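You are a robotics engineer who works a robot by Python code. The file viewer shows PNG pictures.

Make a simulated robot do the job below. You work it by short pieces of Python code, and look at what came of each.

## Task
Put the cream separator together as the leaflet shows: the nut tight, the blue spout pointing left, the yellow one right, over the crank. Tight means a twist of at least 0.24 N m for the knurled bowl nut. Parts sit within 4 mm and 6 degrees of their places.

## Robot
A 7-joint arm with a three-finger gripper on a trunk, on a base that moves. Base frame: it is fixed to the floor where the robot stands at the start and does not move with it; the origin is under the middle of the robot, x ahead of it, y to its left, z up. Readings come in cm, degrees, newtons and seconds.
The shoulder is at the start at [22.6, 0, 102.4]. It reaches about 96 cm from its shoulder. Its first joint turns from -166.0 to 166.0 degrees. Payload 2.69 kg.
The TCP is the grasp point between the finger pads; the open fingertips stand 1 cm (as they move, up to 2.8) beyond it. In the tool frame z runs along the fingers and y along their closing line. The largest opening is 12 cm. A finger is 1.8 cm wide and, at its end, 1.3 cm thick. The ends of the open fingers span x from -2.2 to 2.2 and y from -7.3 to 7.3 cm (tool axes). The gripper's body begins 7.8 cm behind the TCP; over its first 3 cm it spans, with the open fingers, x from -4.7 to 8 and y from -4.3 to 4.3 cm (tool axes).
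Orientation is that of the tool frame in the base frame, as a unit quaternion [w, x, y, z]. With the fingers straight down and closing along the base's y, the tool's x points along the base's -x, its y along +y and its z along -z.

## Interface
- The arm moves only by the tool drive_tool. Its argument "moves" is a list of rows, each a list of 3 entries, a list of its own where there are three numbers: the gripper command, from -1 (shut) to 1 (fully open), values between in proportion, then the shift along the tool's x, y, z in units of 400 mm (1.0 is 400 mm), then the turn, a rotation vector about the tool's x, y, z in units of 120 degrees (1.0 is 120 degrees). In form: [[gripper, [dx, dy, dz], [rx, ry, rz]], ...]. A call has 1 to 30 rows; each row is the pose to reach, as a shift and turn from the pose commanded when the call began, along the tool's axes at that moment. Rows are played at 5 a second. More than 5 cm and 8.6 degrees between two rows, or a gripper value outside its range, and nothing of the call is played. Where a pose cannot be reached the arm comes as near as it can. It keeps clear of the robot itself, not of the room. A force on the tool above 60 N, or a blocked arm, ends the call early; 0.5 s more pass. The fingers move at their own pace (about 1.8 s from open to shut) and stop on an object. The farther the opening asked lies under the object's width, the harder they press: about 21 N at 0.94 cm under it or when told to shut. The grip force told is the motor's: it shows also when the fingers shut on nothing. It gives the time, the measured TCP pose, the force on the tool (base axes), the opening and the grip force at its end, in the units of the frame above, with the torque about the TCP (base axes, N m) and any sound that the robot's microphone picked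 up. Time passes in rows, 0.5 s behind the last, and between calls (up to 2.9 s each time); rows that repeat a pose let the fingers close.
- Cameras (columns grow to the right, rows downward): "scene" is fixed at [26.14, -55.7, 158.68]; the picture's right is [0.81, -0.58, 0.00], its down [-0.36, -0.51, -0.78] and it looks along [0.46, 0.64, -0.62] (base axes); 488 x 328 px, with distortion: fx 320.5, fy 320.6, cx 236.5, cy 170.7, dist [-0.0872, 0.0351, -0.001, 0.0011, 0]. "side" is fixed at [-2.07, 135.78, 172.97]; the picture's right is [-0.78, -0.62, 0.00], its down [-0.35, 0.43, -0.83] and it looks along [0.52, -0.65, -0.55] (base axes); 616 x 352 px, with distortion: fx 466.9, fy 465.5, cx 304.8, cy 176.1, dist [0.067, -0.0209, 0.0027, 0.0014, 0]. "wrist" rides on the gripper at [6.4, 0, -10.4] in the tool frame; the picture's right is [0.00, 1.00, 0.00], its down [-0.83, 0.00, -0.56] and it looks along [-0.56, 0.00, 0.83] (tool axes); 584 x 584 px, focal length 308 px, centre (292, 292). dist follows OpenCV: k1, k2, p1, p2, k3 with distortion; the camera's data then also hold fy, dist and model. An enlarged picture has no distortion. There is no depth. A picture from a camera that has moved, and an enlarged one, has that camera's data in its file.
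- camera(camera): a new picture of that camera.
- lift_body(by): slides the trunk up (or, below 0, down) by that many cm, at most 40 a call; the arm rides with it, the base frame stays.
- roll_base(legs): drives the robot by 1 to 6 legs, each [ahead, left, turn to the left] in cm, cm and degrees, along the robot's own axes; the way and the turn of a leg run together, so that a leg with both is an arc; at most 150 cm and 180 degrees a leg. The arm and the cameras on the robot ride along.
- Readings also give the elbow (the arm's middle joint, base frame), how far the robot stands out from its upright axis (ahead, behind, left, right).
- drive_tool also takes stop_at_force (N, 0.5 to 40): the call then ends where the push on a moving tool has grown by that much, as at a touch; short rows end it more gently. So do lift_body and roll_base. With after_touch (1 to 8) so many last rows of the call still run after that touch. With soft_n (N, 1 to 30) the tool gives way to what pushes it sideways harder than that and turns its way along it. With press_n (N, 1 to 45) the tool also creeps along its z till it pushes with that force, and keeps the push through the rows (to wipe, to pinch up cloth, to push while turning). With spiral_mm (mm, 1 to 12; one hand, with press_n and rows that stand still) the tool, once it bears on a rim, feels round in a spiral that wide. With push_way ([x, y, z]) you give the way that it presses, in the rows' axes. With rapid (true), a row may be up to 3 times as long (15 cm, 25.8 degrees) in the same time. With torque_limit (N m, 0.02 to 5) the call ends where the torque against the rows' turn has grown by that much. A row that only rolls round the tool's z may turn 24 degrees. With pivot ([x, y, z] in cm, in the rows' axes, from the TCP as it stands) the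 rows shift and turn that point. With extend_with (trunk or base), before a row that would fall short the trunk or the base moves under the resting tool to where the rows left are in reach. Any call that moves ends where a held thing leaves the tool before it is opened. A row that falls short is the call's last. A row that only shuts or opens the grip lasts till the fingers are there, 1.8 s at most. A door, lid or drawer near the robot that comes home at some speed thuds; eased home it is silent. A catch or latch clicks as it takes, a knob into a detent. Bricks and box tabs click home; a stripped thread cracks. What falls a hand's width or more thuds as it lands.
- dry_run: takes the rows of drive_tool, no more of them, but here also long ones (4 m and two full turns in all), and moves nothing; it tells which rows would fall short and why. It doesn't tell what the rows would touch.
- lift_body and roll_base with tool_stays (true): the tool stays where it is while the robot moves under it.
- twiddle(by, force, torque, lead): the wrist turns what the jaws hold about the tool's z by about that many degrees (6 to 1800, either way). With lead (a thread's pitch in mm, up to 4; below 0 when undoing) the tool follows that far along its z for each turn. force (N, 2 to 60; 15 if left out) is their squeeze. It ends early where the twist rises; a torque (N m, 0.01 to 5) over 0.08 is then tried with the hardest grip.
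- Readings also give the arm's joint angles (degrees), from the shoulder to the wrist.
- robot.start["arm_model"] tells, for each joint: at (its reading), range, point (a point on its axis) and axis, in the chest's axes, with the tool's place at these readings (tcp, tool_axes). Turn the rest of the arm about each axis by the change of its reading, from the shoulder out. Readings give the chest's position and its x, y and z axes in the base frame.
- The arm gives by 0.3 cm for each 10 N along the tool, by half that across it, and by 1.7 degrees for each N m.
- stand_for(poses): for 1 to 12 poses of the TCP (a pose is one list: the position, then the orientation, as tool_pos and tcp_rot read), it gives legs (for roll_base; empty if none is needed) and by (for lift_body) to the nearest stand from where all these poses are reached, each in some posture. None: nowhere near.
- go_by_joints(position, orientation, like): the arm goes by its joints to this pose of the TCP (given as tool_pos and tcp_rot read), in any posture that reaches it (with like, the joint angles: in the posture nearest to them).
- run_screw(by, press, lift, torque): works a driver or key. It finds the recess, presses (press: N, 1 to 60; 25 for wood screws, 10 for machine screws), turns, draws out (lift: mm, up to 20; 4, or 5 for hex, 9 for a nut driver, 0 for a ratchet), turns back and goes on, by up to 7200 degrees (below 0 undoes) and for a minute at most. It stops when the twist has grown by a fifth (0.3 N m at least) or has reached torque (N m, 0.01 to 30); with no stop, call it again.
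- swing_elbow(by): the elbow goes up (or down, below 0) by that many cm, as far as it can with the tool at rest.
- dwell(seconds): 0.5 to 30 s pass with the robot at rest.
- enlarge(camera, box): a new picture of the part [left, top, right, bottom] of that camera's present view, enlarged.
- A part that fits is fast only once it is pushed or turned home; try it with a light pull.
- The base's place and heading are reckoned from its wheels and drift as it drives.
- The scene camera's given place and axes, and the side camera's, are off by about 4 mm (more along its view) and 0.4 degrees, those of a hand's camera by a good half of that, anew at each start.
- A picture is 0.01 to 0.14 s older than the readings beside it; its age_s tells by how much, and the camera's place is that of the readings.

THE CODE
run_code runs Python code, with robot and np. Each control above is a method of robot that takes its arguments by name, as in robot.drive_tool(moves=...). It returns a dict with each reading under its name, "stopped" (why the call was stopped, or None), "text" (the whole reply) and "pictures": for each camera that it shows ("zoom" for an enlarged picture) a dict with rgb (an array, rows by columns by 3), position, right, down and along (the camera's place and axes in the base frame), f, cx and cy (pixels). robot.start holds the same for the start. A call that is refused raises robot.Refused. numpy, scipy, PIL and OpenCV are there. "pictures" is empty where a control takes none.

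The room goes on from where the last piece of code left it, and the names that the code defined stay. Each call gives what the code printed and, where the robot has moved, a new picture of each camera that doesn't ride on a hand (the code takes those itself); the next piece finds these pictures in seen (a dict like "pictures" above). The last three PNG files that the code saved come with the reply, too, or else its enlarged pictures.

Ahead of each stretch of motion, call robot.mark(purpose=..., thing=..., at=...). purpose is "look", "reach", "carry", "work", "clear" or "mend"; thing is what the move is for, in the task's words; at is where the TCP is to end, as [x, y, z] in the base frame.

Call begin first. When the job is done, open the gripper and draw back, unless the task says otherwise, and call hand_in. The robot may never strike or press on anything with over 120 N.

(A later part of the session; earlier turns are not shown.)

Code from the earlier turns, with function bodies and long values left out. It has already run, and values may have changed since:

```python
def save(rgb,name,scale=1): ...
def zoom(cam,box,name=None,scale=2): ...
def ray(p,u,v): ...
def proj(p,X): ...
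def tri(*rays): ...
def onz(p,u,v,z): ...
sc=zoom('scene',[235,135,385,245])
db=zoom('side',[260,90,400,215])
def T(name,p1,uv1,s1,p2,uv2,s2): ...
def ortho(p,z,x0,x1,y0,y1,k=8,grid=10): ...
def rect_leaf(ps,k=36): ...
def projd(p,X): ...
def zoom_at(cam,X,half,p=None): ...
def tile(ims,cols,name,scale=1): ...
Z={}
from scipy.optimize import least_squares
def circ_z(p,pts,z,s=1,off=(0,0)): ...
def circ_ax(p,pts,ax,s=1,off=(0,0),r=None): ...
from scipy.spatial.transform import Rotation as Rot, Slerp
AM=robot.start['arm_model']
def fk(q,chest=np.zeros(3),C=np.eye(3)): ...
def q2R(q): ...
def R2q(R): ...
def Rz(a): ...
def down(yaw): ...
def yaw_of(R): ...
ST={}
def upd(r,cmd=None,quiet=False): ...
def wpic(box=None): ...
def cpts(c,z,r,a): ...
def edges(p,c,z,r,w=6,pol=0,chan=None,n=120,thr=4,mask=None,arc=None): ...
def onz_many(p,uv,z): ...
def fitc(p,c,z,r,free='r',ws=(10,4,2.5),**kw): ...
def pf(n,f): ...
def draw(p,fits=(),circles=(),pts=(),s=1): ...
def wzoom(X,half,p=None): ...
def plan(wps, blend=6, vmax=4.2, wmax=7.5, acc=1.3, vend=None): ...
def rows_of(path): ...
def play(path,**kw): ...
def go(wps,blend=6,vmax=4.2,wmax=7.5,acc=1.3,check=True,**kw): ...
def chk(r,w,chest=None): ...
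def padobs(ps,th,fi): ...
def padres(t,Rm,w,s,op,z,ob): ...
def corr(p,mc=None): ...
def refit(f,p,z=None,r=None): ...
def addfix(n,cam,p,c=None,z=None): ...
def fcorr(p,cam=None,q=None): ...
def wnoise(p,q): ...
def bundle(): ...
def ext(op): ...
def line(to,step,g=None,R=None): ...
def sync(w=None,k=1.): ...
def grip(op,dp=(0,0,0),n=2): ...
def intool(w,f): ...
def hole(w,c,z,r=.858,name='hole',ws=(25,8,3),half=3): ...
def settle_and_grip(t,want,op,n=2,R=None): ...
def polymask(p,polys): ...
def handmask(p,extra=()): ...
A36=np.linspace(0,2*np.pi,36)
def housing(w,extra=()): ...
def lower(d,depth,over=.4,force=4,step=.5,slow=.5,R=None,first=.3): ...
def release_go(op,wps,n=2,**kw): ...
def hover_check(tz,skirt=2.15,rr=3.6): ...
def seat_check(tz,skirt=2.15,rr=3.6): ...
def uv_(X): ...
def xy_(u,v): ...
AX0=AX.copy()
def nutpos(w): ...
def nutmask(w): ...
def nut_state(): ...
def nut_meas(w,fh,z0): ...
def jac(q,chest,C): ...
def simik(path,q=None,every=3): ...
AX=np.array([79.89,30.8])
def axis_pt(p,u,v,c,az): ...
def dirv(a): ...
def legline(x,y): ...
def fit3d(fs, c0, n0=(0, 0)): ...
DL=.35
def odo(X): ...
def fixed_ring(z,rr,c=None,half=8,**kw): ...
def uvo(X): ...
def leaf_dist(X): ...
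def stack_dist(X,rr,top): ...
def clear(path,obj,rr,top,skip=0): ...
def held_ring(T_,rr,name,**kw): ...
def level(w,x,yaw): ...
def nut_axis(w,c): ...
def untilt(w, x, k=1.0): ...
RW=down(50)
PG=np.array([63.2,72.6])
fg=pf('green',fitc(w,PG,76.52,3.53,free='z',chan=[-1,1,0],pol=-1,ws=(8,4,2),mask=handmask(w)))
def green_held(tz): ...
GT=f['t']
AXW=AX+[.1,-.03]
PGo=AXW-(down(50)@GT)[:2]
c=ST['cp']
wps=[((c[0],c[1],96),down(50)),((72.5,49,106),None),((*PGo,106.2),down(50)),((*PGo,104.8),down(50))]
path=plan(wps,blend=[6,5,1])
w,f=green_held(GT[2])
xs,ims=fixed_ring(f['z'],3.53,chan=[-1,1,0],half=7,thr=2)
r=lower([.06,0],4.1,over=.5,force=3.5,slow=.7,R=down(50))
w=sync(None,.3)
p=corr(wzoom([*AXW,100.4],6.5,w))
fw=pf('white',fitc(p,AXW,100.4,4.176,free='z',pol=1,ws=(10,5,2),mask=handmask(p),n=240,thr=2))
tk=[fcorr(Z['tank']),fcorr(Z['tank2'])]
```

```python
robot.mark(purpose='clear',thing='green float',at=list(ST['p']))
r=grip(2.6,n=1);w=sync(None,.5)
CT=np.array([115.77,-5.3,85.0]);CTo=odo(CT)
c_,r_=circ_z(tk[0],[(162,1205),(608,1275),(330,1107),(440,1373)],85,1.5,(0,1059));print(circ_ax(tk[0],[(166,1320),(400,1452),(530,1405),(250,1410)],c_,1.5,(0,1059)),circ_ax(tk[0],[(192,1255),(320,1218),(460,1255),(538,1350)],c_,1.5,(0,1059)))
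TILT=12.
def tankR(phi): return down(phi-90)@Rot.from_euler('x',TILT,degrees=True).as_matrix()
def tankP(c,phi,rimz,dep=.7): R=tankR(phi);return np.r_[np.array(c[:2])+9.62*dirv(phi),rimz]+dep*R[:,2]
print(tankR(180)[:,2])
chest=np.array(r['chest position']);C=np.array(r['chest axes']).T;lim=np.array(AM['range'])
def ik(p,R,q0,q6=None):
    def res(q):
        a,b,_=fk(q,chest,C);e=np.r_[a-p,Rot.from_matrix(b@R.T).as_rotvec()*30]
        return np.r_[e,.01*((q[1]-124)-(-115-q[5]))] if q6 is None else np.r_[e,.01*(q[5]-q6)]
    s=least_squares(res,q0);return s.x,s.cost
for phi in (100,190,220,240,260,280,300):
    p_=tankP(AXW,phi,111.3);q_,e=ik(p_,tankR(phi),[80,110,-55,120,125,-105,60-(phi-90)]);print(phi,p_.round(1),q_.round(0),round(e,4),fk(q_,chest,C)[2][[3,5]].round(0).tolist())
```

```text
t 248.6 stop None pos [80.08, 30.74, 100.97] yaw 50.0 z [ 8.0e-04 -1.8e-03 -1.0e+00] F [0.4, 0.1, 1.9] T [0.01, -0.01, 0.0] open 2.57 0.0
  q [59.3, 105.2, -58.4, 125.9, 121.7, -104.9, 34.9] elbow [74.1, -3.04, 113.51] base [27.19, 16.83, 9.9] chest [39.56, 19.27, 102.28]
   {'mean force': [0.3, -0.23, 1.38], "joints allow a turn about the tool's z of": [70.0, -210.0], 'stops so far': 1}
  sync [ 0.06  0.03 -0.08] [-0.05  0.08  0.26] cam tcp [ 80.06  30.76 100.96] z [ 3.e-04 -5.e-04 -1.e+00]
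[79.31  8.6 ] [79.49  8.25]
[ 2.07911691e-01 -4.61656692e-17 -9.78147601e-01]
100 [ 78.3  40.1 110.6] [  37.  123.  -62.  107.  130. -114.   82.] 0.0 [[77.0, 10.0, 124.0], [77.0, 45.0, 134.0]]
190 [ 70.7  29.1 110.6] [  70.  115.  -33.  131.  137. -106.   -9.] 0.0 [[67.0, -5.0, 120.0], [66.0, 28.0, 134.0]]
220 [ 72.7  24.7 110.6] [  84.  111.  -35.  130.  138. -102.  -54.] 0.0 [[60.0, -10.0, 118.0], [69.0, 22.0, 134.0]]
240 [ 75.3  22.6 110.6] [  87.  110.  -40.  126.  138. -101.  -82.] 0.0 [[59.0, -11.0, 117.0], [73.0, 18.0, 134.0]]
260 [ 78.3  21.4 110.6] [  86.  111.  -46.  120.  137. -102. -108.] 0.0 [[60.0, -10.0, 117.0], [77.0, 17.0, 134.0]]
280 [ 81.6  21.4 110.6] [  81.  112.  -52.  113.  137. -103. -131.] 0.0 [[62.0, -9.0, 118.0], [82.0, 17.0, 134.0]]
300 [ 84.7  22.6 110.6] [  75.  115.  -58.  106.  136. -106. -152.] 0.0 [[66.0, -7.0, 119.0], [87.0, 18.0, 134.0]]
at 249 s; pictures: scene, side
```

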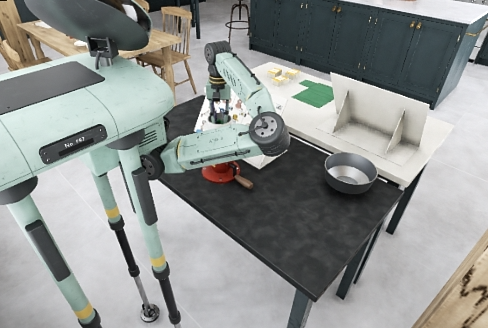

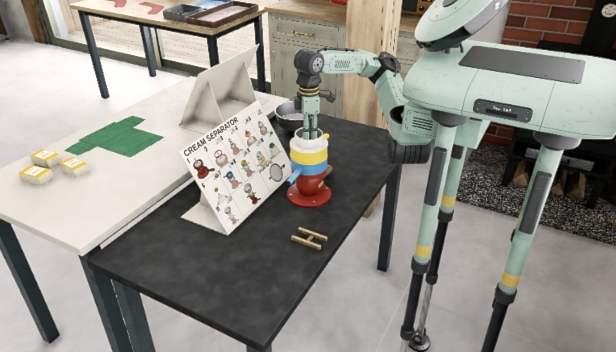

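```python
PHI=198;RK=tankR(PHI);GK=tankP(CTo,PHI,85.0);c=ST['cp']
robot.mark(purpose='reach',thing='supply tank',at=list(GK))
wps=[((c[0],c[1],106),down(50),2.6),((90,12,104),None,3.2),(GK-12*RK[:,2],RK,3.2),(GK-4.8*RK[:,2],RK,3.2)]
path=plan(wps,blend=[1.6,6,4]);clear(path,np.zeros((1,3)),4.6,100.45)
r=go(wps,blend=[1.6,6,4])
w=sync(None,.6);fT=pf('tank',fitc(w,CTo,85.0,9.48,free='r',pol=0,ws=(6,3,2),mask=handmask(w),n=360))
xW,ims=fixed_ring(100.4,4.176,pol=1,half=6,thr=2)
tile([draw(w,[fT],pts=[tankP(CTo,PHI,85.0,0)])]+ims+[zoom_at('scene',[*CT[:2],84],13)['rgb']],2,'a.png',1.3)
```

```text
leaflet [18.8 19.9 19.9 18.6 17.4 16.4 16.  16.4 17.6 19.2 21.4 23.7 25.8 27.7
 28.  27.7 27.6]
stack [ 0.   1.   2.5  2.1  3.3  6.9 10.8 14.8 17.7 20.7 24.  27.6 31.3 34.6
 35.8 35.9 35.8]
t 252.5 stop None pos [105.08, -8.03, 88.96] yaw 108.3 z [ 0.1967  0.0615 -0.9785] F [-0.3, 1.2, -0.2] T [-0.01, -0.03, 0.01] open 3.18 0.1
  q [79.2, 90.5, -76.6, 78.7, 89.5, -91.3, -98.9] elbow [65.27, -11.46, 103.86] base [27.19, 16.83, 9.9] chest [39.6, 19.21, 102.9]
   {"joints allow a turn about the tool's z of": [270.0, -70.0], 'stops so far': 1}
  sync [0.14 0.12 0.02] [-0.22  0.    0.3 ] cam tcp [105.23  -7.96  89.03] z [ 0.1974  0.0615 -0.9784]
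tank c [115.13  -4.82] z 85.00 r 9.666 n 131 rms 0.024
scene c [80.94 30.54] z 100.40 r 4.176 n 119 rms 0.010
side c [80.98 30.47] z 100.40 r 4.176 n 120 rms 0.008
3d centre [ 80.93  30.51 100.42] tilt deg [0.05 0.04] rms 0.016
  rel axis [ 0.11 -0.05] over housing 12.18 2 cams
at 252 s; pictures: scene, side, a.png
```

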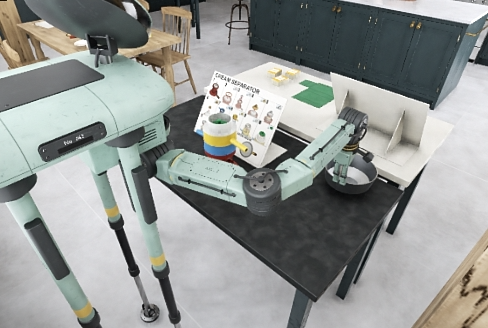

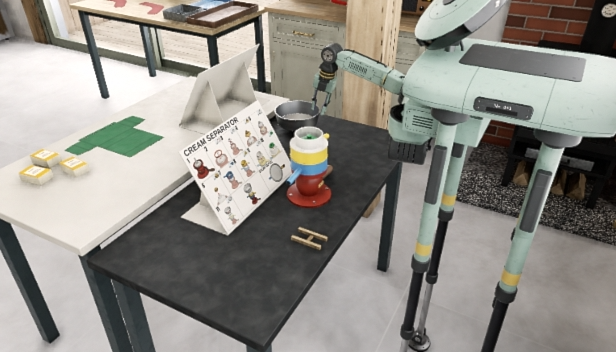

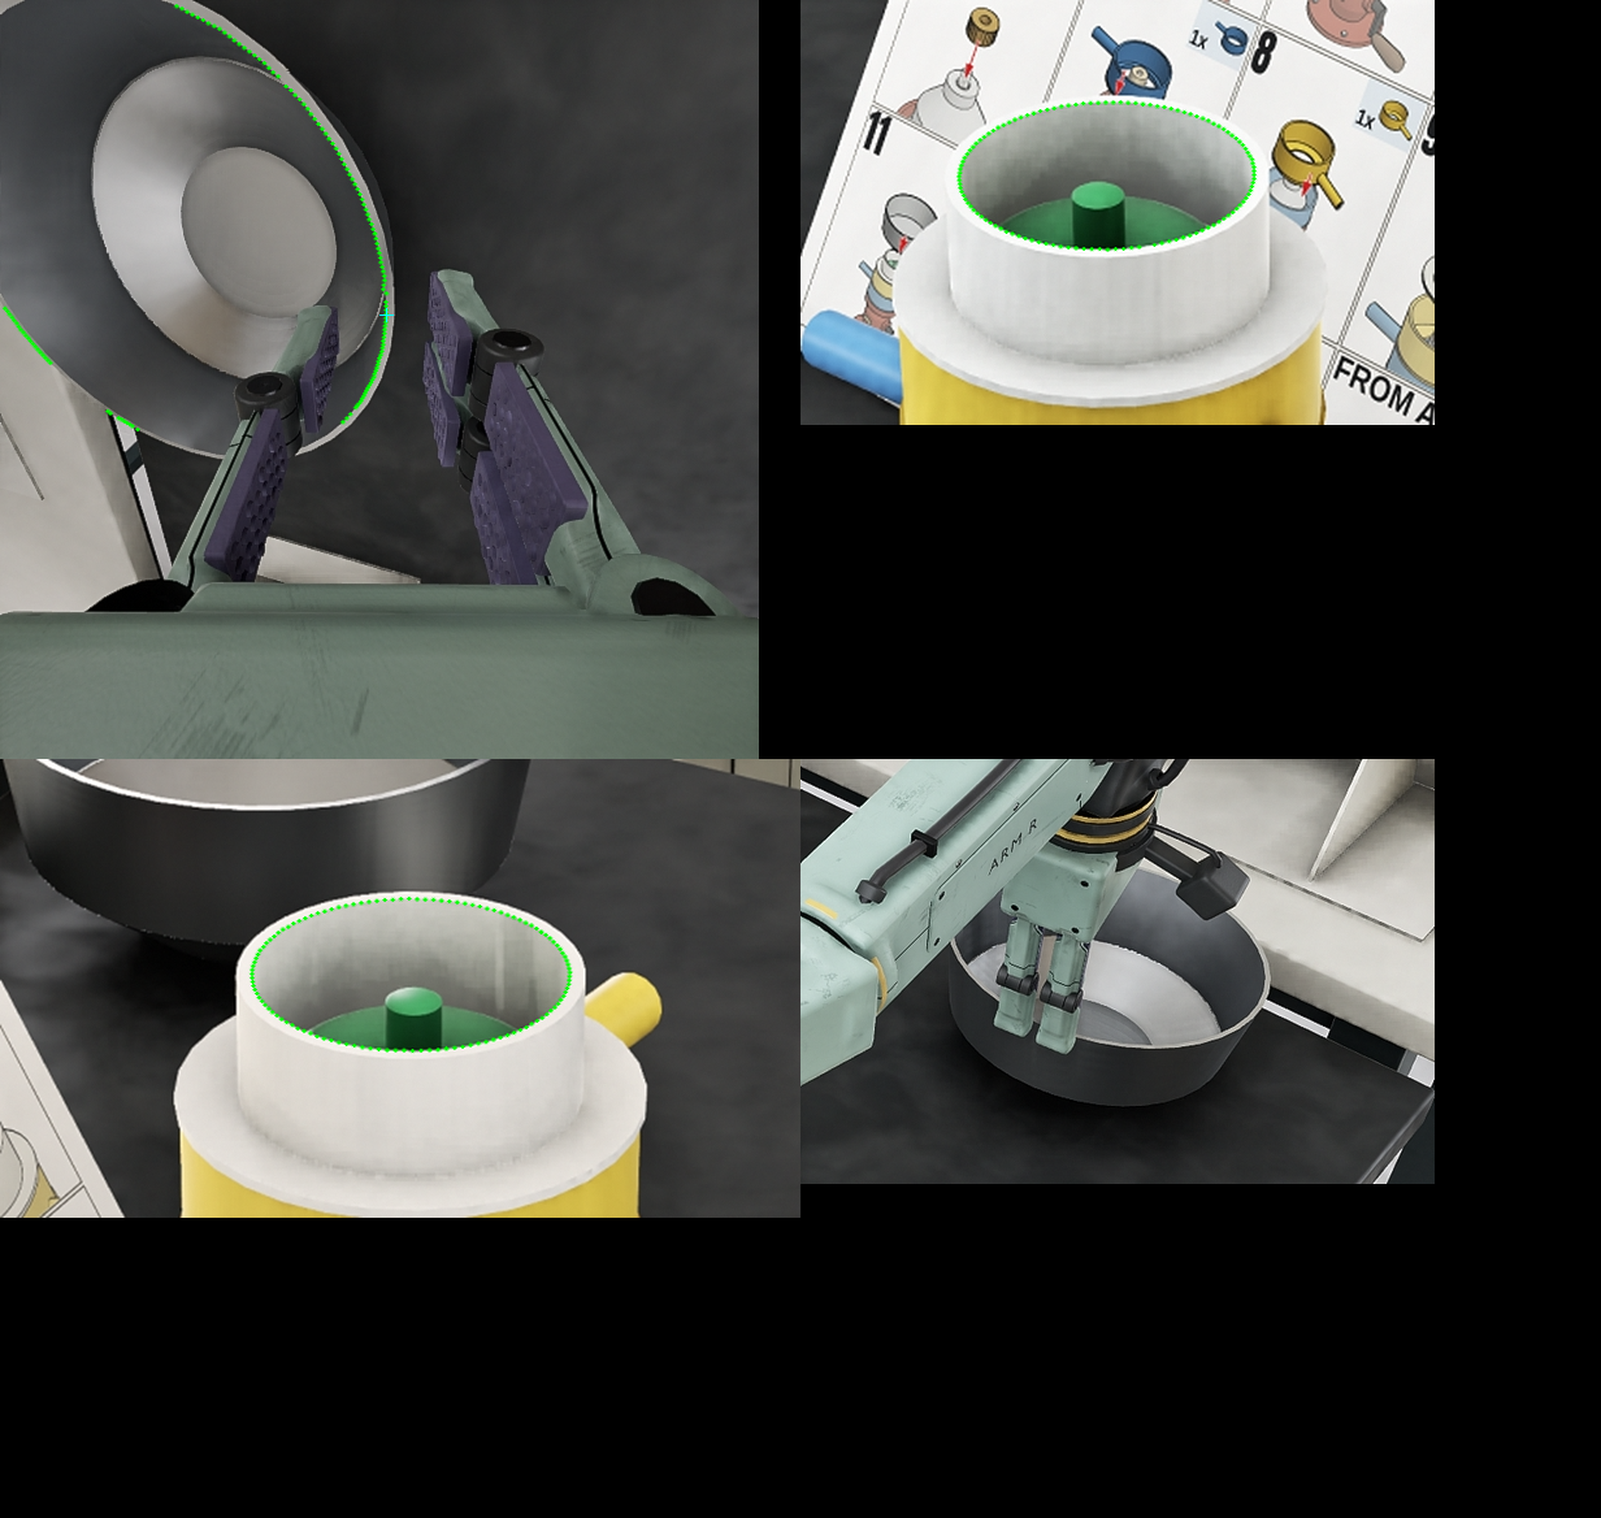

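```python
m=handmask(w)
fi=pf('rim in',fitc(w,CTo,85.0,9.55,free='r',pol=1,ws=(5,3,2),mask=m,n=360));fo=pf('rim out',fitc(w,fi['c'],85.0,9.8,free='none',pol=-1,ws=(3,2),mask=m,n=360))
fk_=pf('kink',fitc(w,fi['c'],79.49,8.25,free='r',pol=0,ws=(6,3,2),mask=m,n=240,arc=(-70,140)));ff=pf('floor',fitc(w,fi['c'],77.1,4.64,free='r',pol=0,ws=(6,3,2),mask=m,n=240,thr=1.5))
def zr(f,c):
    return least_squares(lambda q:np.linalg.norm(onz_many(f['p'],f['E'],q[0])[:,:2]-c,axis=1)-q[1],[f['z'],f['r']]).x
print(zr(fk_,fi['c']),zr(ff,fi['c']),'outer r',np.median(np.linalg.norm(onz_many(w,fo['E'],85)[:,:2]-fi['c'],axis=1)))
fx=[fitc(p_,CT,85.0,9.55,free='none',pol=1,ws=(2,1.5)) for p_ in tk]
def res(q): return np.concatenate([np.linalg.norm(onz_many(f['p'],f['E'],q[2])[:,:2]-q[:2],axis=1)-q[3] for f in fx])
print('fixed cams',least_squares(res,[*CT,9.5],loss='soft_l1',f_scale=.03).x)
save(draw(w,[fi,fo,fk_,ff],s=1.5),'a.png')
```

```text
rim in c [115.01  -4.93] z 85.00 r 9.524 n 173 rms 0.010
rim out c [114.96  -4.93] z 85.00 r 9.800 n 106 rms 0.016
kink c [114.94  -5.  ] z 79.49 r 8.241 n 168 rms 0.021
floor c [114.85  -5.07] z 77.10 r 4.841 n 180 rms 0.011
[79.34309364  8.30485282] [76.74056026  4.91547112] outer r 9.849776119715642
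fixed cams [115.67825786  -5.29801325  85.03638246   9.44316746]
at 252 s; pictures: a.png
```

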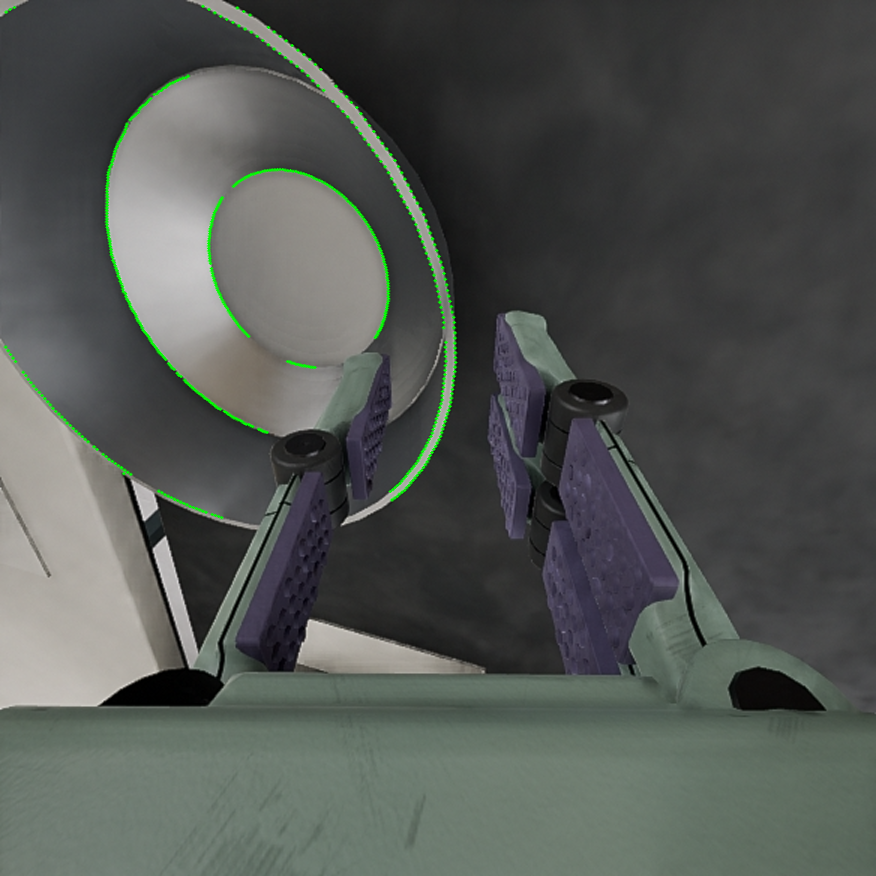

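```python
k=9.47/fi['r'];o=w['position'];ct=o+k*(np.r_[fi['c'],85.]-o);print(ct)
TK=[(9.47,0,dict(pol=1)),(8.305*k,(79.343-85)*k,dict(pol=0)),(4.915*k,(76.74-85)*k,dict(pol=0,thr=1.5))]
t=ST['cp']+tankP(ct,PHI,ct[2])-w['cp']
path=plan([(t,RK)],vmax=2,acc=.7);path+=[path[-1]]+[(t,RK,0)]*2
r=play(path)
def tank_pose(w,x):
    m=handmask(w);x=np.array(x,float)
    for wd in (8,4,2.5):
        n=np.array([x[3],x[4],1.]);n/=np.linalg.norm(n);Rn=Rot.from_rotvec(np.cross([0,0,1],n)).as_matrix()
        p=dict(w);p['position']=Rn.T@(w['position']-x[:3])
        for kk in ('right','down','along'): p[kk]=Rn.T@w[kk]
        fs=[(w,edges(p,[0,0],dz,rr,wd,mask=m,n=240,**kw),rr,dz) for rr,dz,kw in TK]
        x=fit3d(fs,x[:3],x[3:])
    return x,[dict(E=f[1]) for f in fs]
w=sync(None,0);x,fs=tank_pose(w,[*ct,0,0]);KT=w['cR'].T@(x[:3]-w['cp']);print(KT)
assert r['finger_force']>10 and .1<r['opening']<.9
robot.mark(purpose='carry',thing='supply tank',at=list(tankP(AXW,240,108.9)))
c=ST['cp'];r=go([(c+[0,0,5],RK)],vmax=2,acc=.6)
w=sync(None,.3);x,fs=tank_pose(w,[*(w['cp']+w['cR']@KT),0,0]);print(w['cR'].T@(x[:3]-w['cp']))
tile([draw(w,fs),zoom_at('scene',[*CT[:2],86],12)['rgb'],zoom_at('side',[*CT[:2],86],9)['rgb']],3,'a.png',1)
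```

```text
[114.95923431  -4.98384755  85.0798368 ]
t 255.2 stop None pos [105.81, -7.91, 84.33] yaw 108.1 z [ 0.2002  0.066  -0.9775] F [0.3, 0.6, 0.1] T [-0.02, 0.01, 0.07] open 0.11 16.7
  q [78.7, 86.3, -78.6, 78.6, 86.0, -88.5, -99.3] elbow [65.6, -11.28, 101.34] base [27.19, 16.83, 9.9] chest [39.6, 19.21, 102.9]
   {'mean force': [-0.09, 0.34, -0.1], "joints allow a turn about the tool's z of": [270.0, -70.0], 'stops so far': 1}
  sync [ 0.05 -0.12 -0.04] [-0.05 -0.07  0.19] cam tcp [105.94  -8.07  84.35] z [ 0.1988  0.064  -0.978 ]
3d centre [115.14  -5.37  85.64] tilt deg [2.2  3.73] rms 0.213
3d centre [115.19  -5.6   85.5 ] tilt deg [1.65 2.99] rms 0.086
3d centre [115.2   -5.64  85.46] tilt deg [1.43 2.82] rms 0.065
[ 0.58183834 -9.57693846  0.91118474]
t 256.7 stop None pos [105.76, -7.93, 89.24] yaw 108.0 z [ 0.1936  0.0634 -0.979 ] F [0.3, -0.4, -3.5] T [-0.03, 0.26, 0.03] open 0.11 16.9
  q [77.8, 90.5, -76.0, 76.8, 89.3, -92.1, -99.3] elbow [66.3, -11.26, 103.98] base [27.19, 16.83, 9.9] chest [39.61, 19.21, 102.87]
   {"joints allow a turn about the tool's z of": [270.0, -70.0], 'stops so far': 1}
  sync [ 0.01 -0.06 -0.05] [-0.1   0.28  0.07] cam tcp [105.9   -8.02  89.34] z [ 0.1929  0.0627 -0.9792]
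3d centre [115.52  -6.09  90.26] tilt deg [ 3.12 -0.23] rms 0.226
3d centre [115.45  -6.01  90.17] tilt deg [2.76 1.15] rms 0.089
3d centre [115.41  -6.05  90.15] tilt deg [2.47 1.17] rms 0.056
[ 1.07336652 -9.61419944  1.16537992]
at 257 s; pictures: scene, side, a.png
```

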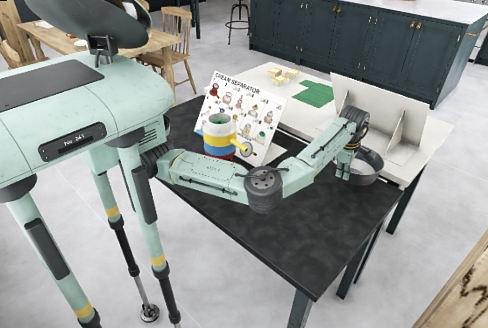

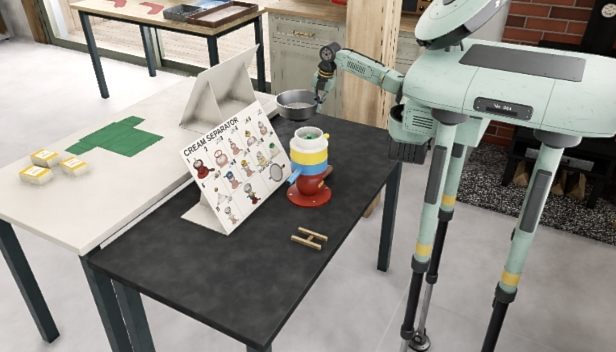

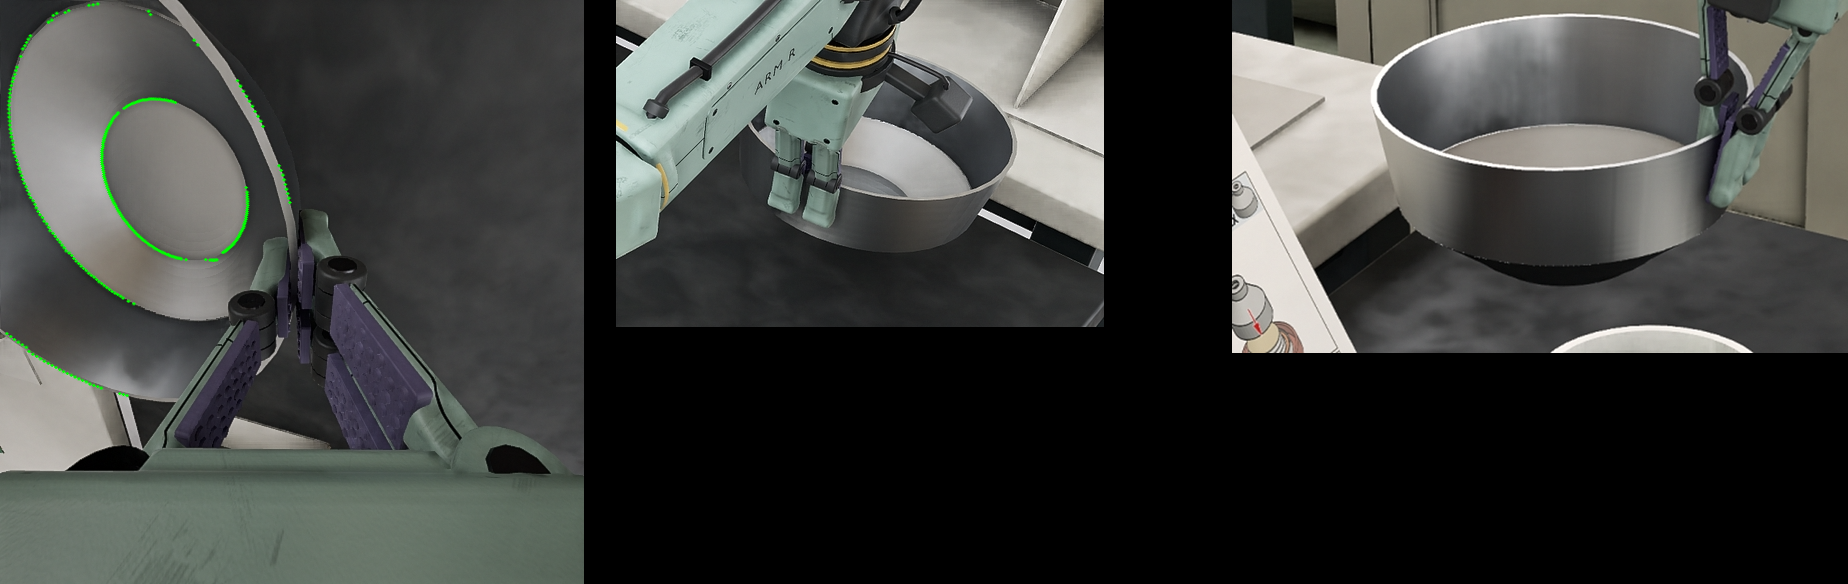

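```python
man=[(w,np.array([(163,0),(200,48),(242,115),(275,182),(288,232),(0,329),(70,374),(160,398)],float),TK[0][0],0),(w,np.array([(8,100),(40,210),(135,304),(200,321),(85,2),(170,34)],float),TK[1][0],TK[1][1]),(w,np.array([(101,160),(150,99),(248,200),(205,261),(215,128),(135,228)],float),TK[2][0],TK[2][1])]
x0=fit3d(man,x[:3])
def tank_pose(w,x,wds=(4,2.5,2)):
    m=handmask(w) if 'open' in w else None;x=np.array(x,float)
    for wd in wds:
        n=np.array([x[3],x[4],1.]);n/=np.linalg.norm(n);Rn=Rot.from_rotvec(np.cross([0,0,1],n)).as_matrix()
        p=dict(w);p['position']=Rn.T@(w['position']-x[:3])
        for kk in ('right','down','along'): p[kk]=Rn.T@w[kk]
        fs=[(w,edges(p,[0,0],dz,rr,wd,mask=m,n=240,**kw),rr,dz) for rr,dz,kw in (TK if m is not None else TK[:1])]
        x=fit3d(fs,x[:3],x[3:])
    return x,[dict(E=f[1],f=f) for f in fs]
x,fs=tank_pose(w,x0);print('in tool',w['cR'].T@(x[:3]-w['cp']))
def tru(X): X=np.array(X,float);X[:2]=Rz(-DL)[:2,:2]@(X[:2]-AX)+AX0;return X
pb=fcorr(zoom_at('side',[*CT[:2],87],8));xb,fb=tank_pose(pb,tru(x),(6,4,2))
pa=fcorr(zoom_at('scene',[*CT[:2],87],9));xa,fa=tank_pose(pa,tru(x),(6,4,2));print(tru(x).round(3))
tile([draw(w,fs),draw(pa,fa),draw(pb,fb)],3,'a.png',1)
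```

```text
3d centre [115.18  -6.15  90.02] tilt deg [0.83 0.72] rms 0.131
3d centre [115.27  -6.2   89.97] tilt deg [1.16 0.12] rms 0.066
3d centre [115.26  -6.17  89.94] tilt deg [0.96 0.2 ] rms 0.048
3d centre [115.26  -6.16  89.93] tilt deg [0.92 0.22] rms 0.022
in tool [ 1.13665208 -9.39413599  1.34075132]
3d centre [116.05  -6.51  89.79] tilt deg [0.94 0.01] rms 0.081
3d centre [116.04  -6.5   89.8 ] tilt deg [0.93 0.  ] rms 0.029
3d centre [116.03  -6.49  89.8 ] tilt deg [0.93 0.  ] rms 0.017
3d centre [116.87  -6.02  89.17] tilt deg [0.57 0.83] rms 0.185
3d centre [117.05  -5.94  89.04] tilt deg [0.47 0.88] rms 0.111
3d centre [116.87  -6.01  89.2 ] tilt deg [0.5  0.59] rms 0.047
[ 1.15966e+02 -6.62300e+00  8.99320e+01  1.60000e-02  4.00000e-03]
at 257 s; pictures: a.png
```

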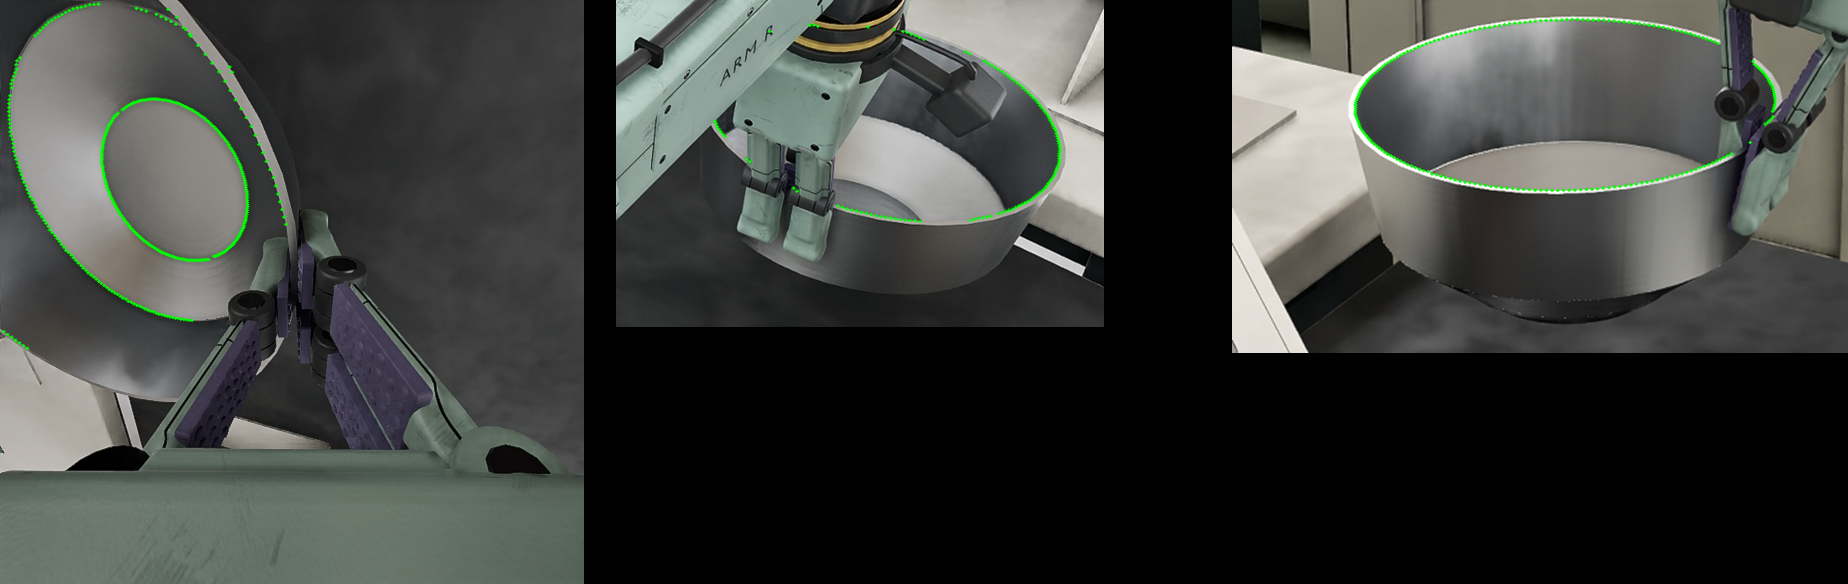

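```python
def level2(w,x,R):
    n=np.array([x[3],x[4],1.]);n/=np.linalg.norm(n);nt=w['cR'].T@n;ct=w['cR'].T@(x[:3]-w['cp'])
    a=R@nt;ax=np.cross(a,[0,0,1]);return Rot.from_rotvec(ax).as_matrix()@R,ct,nt
sync(w,.5)
R2,KT,KN=level2(w,x,tankR(240));R1,_,_=level2(w,x,RK)
def tp(c,R): return np.array(c,float)-R@KT
wps=[(tp([112,-5,101],R1),R1),(tp([93,12,111.6],Rz(-15)@R2),Rz(-15)@R2),(tp([*AXW,111.6],R2),R2),(tp([*AXW,110.4],R2),R2)]
path=plan(wps,blend=[5,5,.9],vmax=3,acc=.7)
objK=np.r_[cpts([0,0],-9.15,5.2,A36),cpts([0,0],-5.8,8.6,A36),cpts([0,0],0,9.8,A36)]@R1+KT
clear(path,objK,4.6,100.45)
r=go(wps,blend=[5,5,.9],vmax=3,acc=.7)
w=sync(None,.4);n=w['cR']@KN;x,fs=tank_pose(w,[*(w['cp']+w['cR']@KT),n[0]/n[2],n[1]/n[2]]);print('in tool',w['cR'].T@(x[:3]-w['cp']),tru(x).round(3))
def tank_fixed(x0):
    pb=fcorr(zoom_at('side',[*AX0,105.5],9.5));xb,fb=tank_pose(pb,x0,(6,4,2))
    pa=fcorr(zoom_at('scene',[*AX0,106],10));xa,fa=tank_pose(pa,xb,(3,2));return pa,fa,pb,fb,xb
pa,fa,pb,fb,xb=tank_fixed(tru(x))
tile([draw(w,fs),draw(pa,fa),draw(pb,fb)],3,'a.png',1);save(zoom_at('side',[*AX0,101.5],4.5)['rgb'],'b.png',2)
```

```text
sync [ 0.01 -0.04 -0.03] [-0.07  0.19  0.05] cam tcp [105.9   -8.02  89.34] z [ 0.1929  0.0627 -0.9792]
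leaflet [23.2 22.9 22.4 21.7 20.8 19.1 17.2 15.5 14.  12.8 11.6 10.9 10.6 10.7
 11.2 11.9 12.9 14.1 15.3 16.3 17.  17.1 16.8]
stack [36.  35.8 35.4 34.9 33.9 31.7 29.1 26.4 23.9 21.2 18.5 15.5 12.6  9.8
  7.4  5.7  3.2  2.   2.   2.   1.9  1.4  0.9]
t 261.7 stop None pos [74.18, 23.26, 109.66] yaw 149.8 z [ 0.1129  0.1897 -0.9753] F [-0.3, 0.2, -2.4] T [-0.21, 0.17, 0.0] open 0.11 16.9
  q [90.9, 111.1, -39.9, 129.4, 138.9, -96.4, -83.0] elbow [56.81, -10.63, 118.3] base [27.19, 16.83, 9.9] chest [39.61, 19.21, 102.9]
   {"joints allow a turn about the tool's z of": [0.0, -100.0], 'stops so far': 1}
  sync [-0.04  0.02 -0.13] [-0.01 -0.05 -0.15] cam tcp [ 74.23  23.16 109.52] z [ 0.1122  0.1883 -0.9757]
3d centre [ 79.98  30.76 110.29] tilt deg [ 0.1  -0.01] rms 0.055
3d centre [ 79.97  30.77 110.28] tilt deg [-0.   -0.03] rms 0.023
3d centre [ 79.96  30.77 110.27] tilt deg [-0.02 -0.03] rms 0.022
in tool [ 1.13672078 -9.38944748  1.33886135] [ 8.08980e+01  3.05220e+01  1.10275e+02 -0.00000e+00 -1.00000e-03]
3d centre [ 81.11  30.4  110.24] tilt deg [ 0.02 -0.06] rms 0.039
3d centre [ 81.13  30.38 110.23] tilt deg [ 0.02 -0.06] rms 0.033
3d centre [ 81.13  30.37 110.23] tilt deg [ 0.02 -0.06] rms 0.017
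3d centre [ 80.69  29.71 110.62] tilt deg [-0.1   0.48] rms 0.079
3d centre [ 80.37  29.3  110.91] tilt deg [0.09 0.5 ] rms 0.060
at 262 s; pictures: scene, side, a.png, b.png
```

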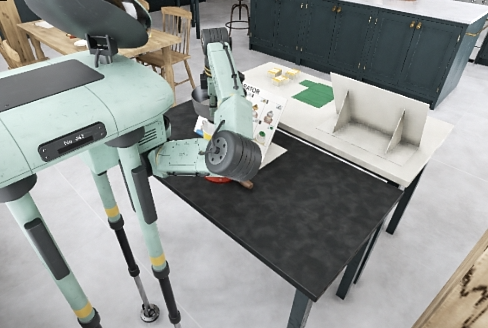

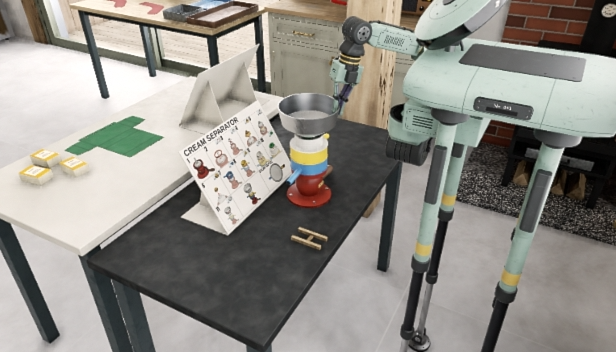

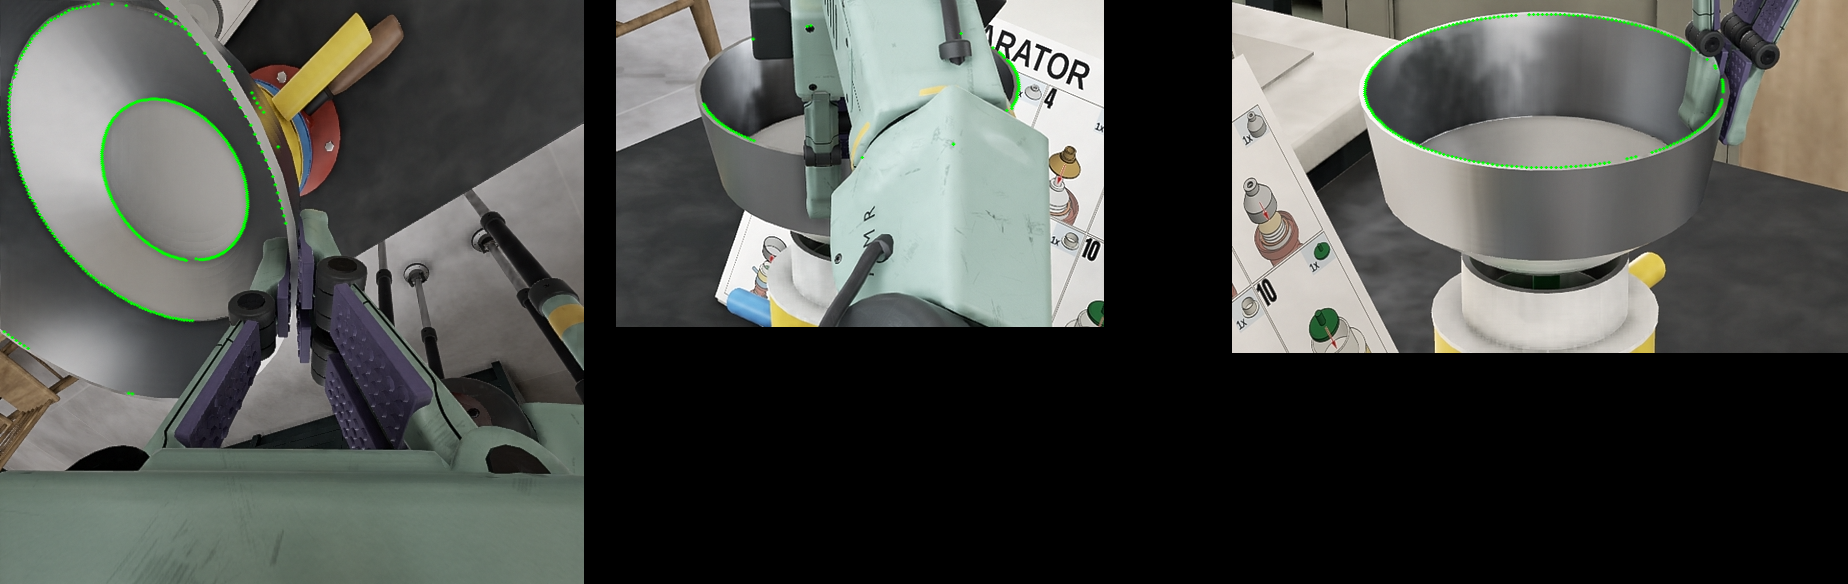

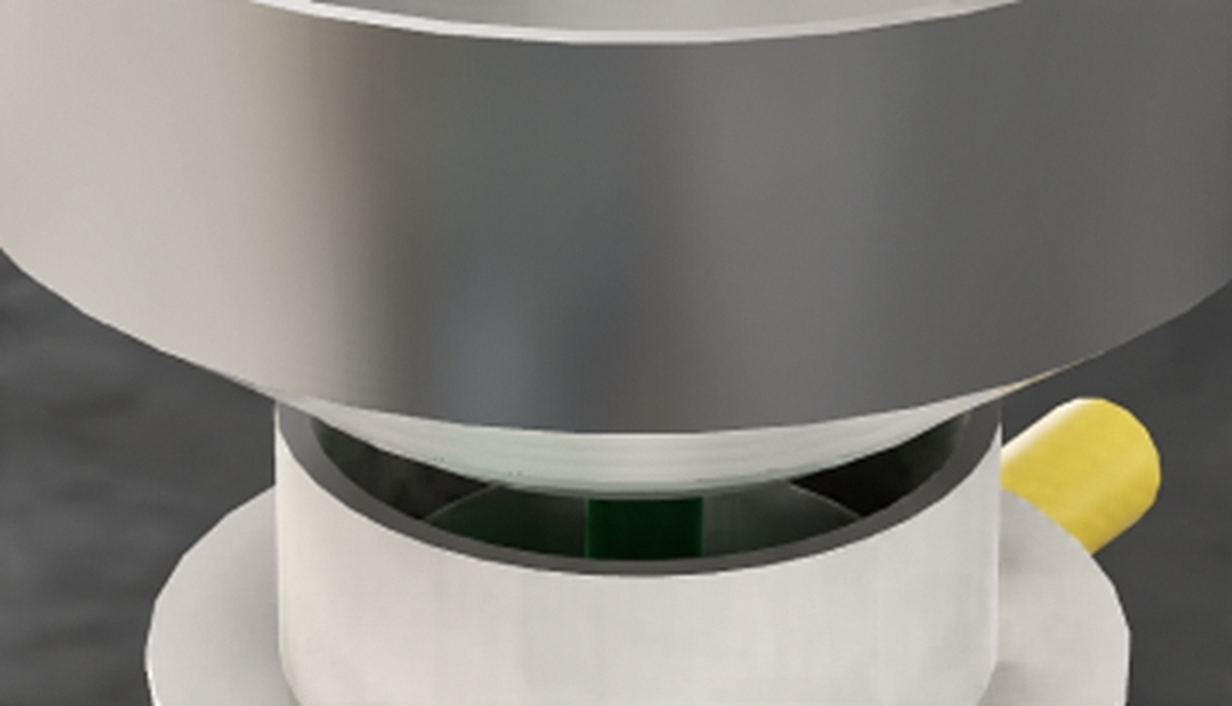

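```python
r=lower([-.04,-.04],1.36,over=.6,force=4,slow=.8,first=.2)
w=sync(None,0);n=w['cR']@KN;x,fs=tank_pose(w,[*(w['cp']+w['cR']@KT),n[0]/n[2],n[1]/n[2]]);print('in tool',w['cR'].T@(x[:3]-w['cp']),tru(x).round(3))
pb=fcorr(zoom_at('side',[*AX0,104.5],9.5));xb,fb=tank_pose(pb,tru(x),(6,4,2))
tile([draw(w,fs),draw(pb,fb)],2,'a.png',1.2);save(zoom_at('side',[*AX0,101.5],4.5)['rgb'],'b.png',1.5)
```

```text
t 264.2 stop stopped in row 10: the force on the tool changed by as much as was asked; the commanded pose now lies on the row's line, as far along as the tool got pos [74.13, 23.08, 108.15] yaw 149.9 z [ 0.1158  0.1932 -0.9743] F [-1.0, -0.6, -3.1] T [-0.21, 0.14, -0.01] open 0.11 17.4
  q [91.1, 109.3, -40.8, 131.6, 137.5, -95.5, -82.5] elbow [56.41, -11.26, 117.05] base [27.19, 16.83, 9.9] chest [39.61, 19.21, 102.89]
   {"joints allow a turn about the tool's z of": [10.0, -100.0], 'stops so far': 1, 'stopped in row 10': "the force on the tool changed by as much as was asked; the commanded pose now lies on the row's line, as far along as the tool got"}
  sync [ 0.18 -0.03 -0.04] [-0.1   0.07 -0.03] cam tcp [ 74.31  23.05 108.11] z [ 0.1148  0.1915 -0.9747]
3d centre [ 80.05  30.64 108.92] tilt deg [-0.11 -0.28] rms 0.060
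3d centre [ 80.04  30.65 108.91] tilt deg [-0.19 -0.3 ] rms 0.023
3d centre [ 80.04  30.64 108.91] tilt deg [-0.19 -0.3 ] rms 0.021
in tool [ 1.13726044 -9.39053664  1.32667751] [ 8.09730e+01  3.04000e+01  1.08913e+02 -3.00000e-03 -5.00000e-03]
3d centre [ 81.11  30.25 108.85] tilt deg [-0.18 -0.37] rms 0.056
3d centre [ 81.09  30.27 108.86] tilt deg [-0.17 -0.37] rms 0.041
3d centre [ 81.1   30.26 108.85] tilt deg [-0.18 -0.36] rms 0.017
at 264 s; pictures: scene, side, a.png, b.png
```

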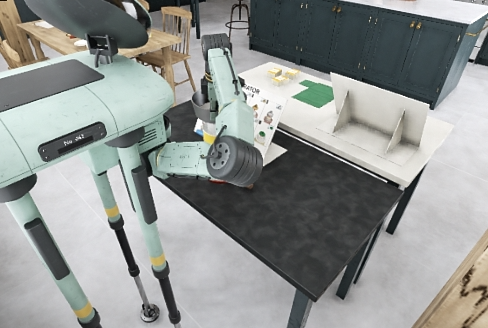

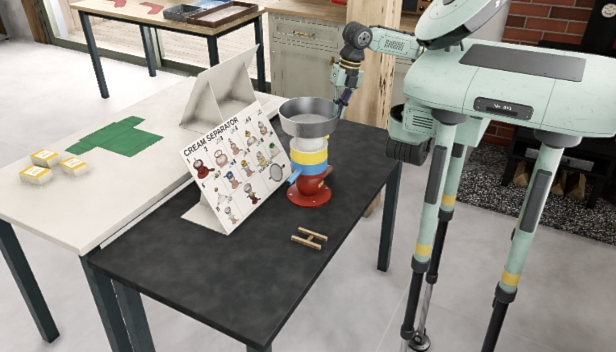

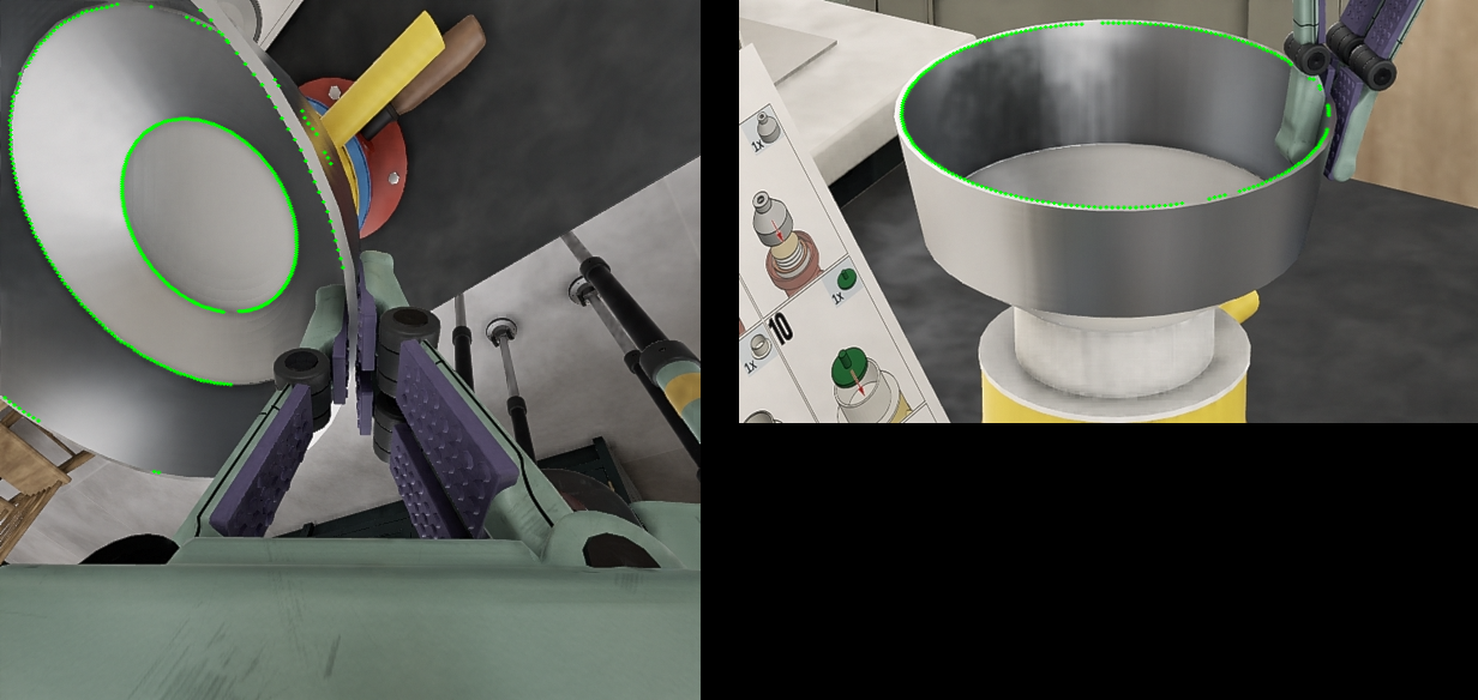

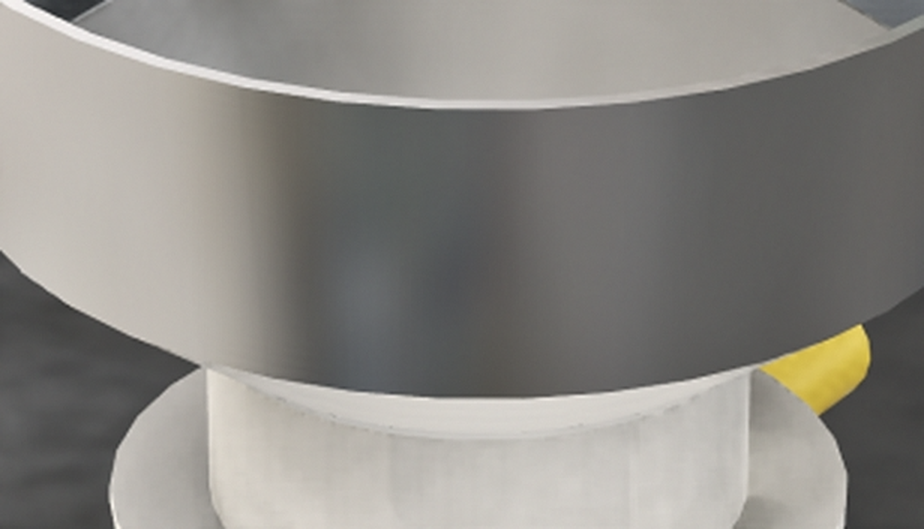

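```python
robot.mark(purpose='clear',thing='supply tank',at=[72,0,110])
r=grip(3.0,n=1);w=sync(None,.6)
x,fs=tank_pose(w,x,(5,3,2))
c=ST['cp'];R=ST['cR']
wps=[(c-6*R[:,2],R,3.),(c-5.5*R[:,2]+np.r_[7*dirv(262),0],R,3.5),((72,0,110),down(120),12.)]
path=plan(wps,blend=[1.6,3],vmax=3,acc=.8);print(robot.dry_run(moves=rows_of(path))['text'])
def tank_gap(p,R,g):
    X=p+np.array([[a,s*(g/2+b),z] for a in (-1,1) for s in (-1,1) for b in (0,1.3) for z in (ext(g),ext(g)-1,ext(g)-2)])@R.T-x[:3];rr=np.hypot(X[:,0],X[:,1]);zz=np.clip(X[:,2],-5.6,0)
    return np.hypot(rr-(9.62+zz*.213),X[:,2]-zz).min()
print(np.round([tank_gap(*a) for a in path],1))
```

```text
t 265.0 stop None pos [74.14, 23.08, 108.15] yaw 149.9 z [ 0.1158  0.1932 -0.9743] F [-0.1, 0.3, 0.7] T [0.03, 0.02, -0.04] open 3.0 0.0
  q [91.0, 109.3, -40.9, 131.6, 137.5, -95.5, -82.5] elbow [56.41, -11.26, 117.05] base [27.19, 16.83, 9.9] chest [39.6, 19.21, 102.9]
   {'mean force': [-0.29, -0.24, -0.39], "joints allow a turn about the tool's z of": [10.0, -100.0], 'stops so far': 1}
  sync [ 0.19 -0.03 -0.04] [-0.1   0.06 -0.04] cam tcp [ 74.32  23.05 108.11] z [ 0.1148  0.1915 -0.9747]
3d centre [ 80.09  30.68 108.91] tilt deg [0.16 0.13] rms 0.071
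3d centre [ 80.08  30.69 108.9 ] tilt deg [0.09 0.12] rms 0.049
3d centre [ 80.09  30.69 108.88] tilt deg [0.09 0.05] rms 0.021
every row is in reach
[ 1.2  1.2  1.3  2.5  3.3  4.7  6.3  8.3 10.5 13.  14.9 16.1 16.7]
at 265 s; pictures: scene, side
```

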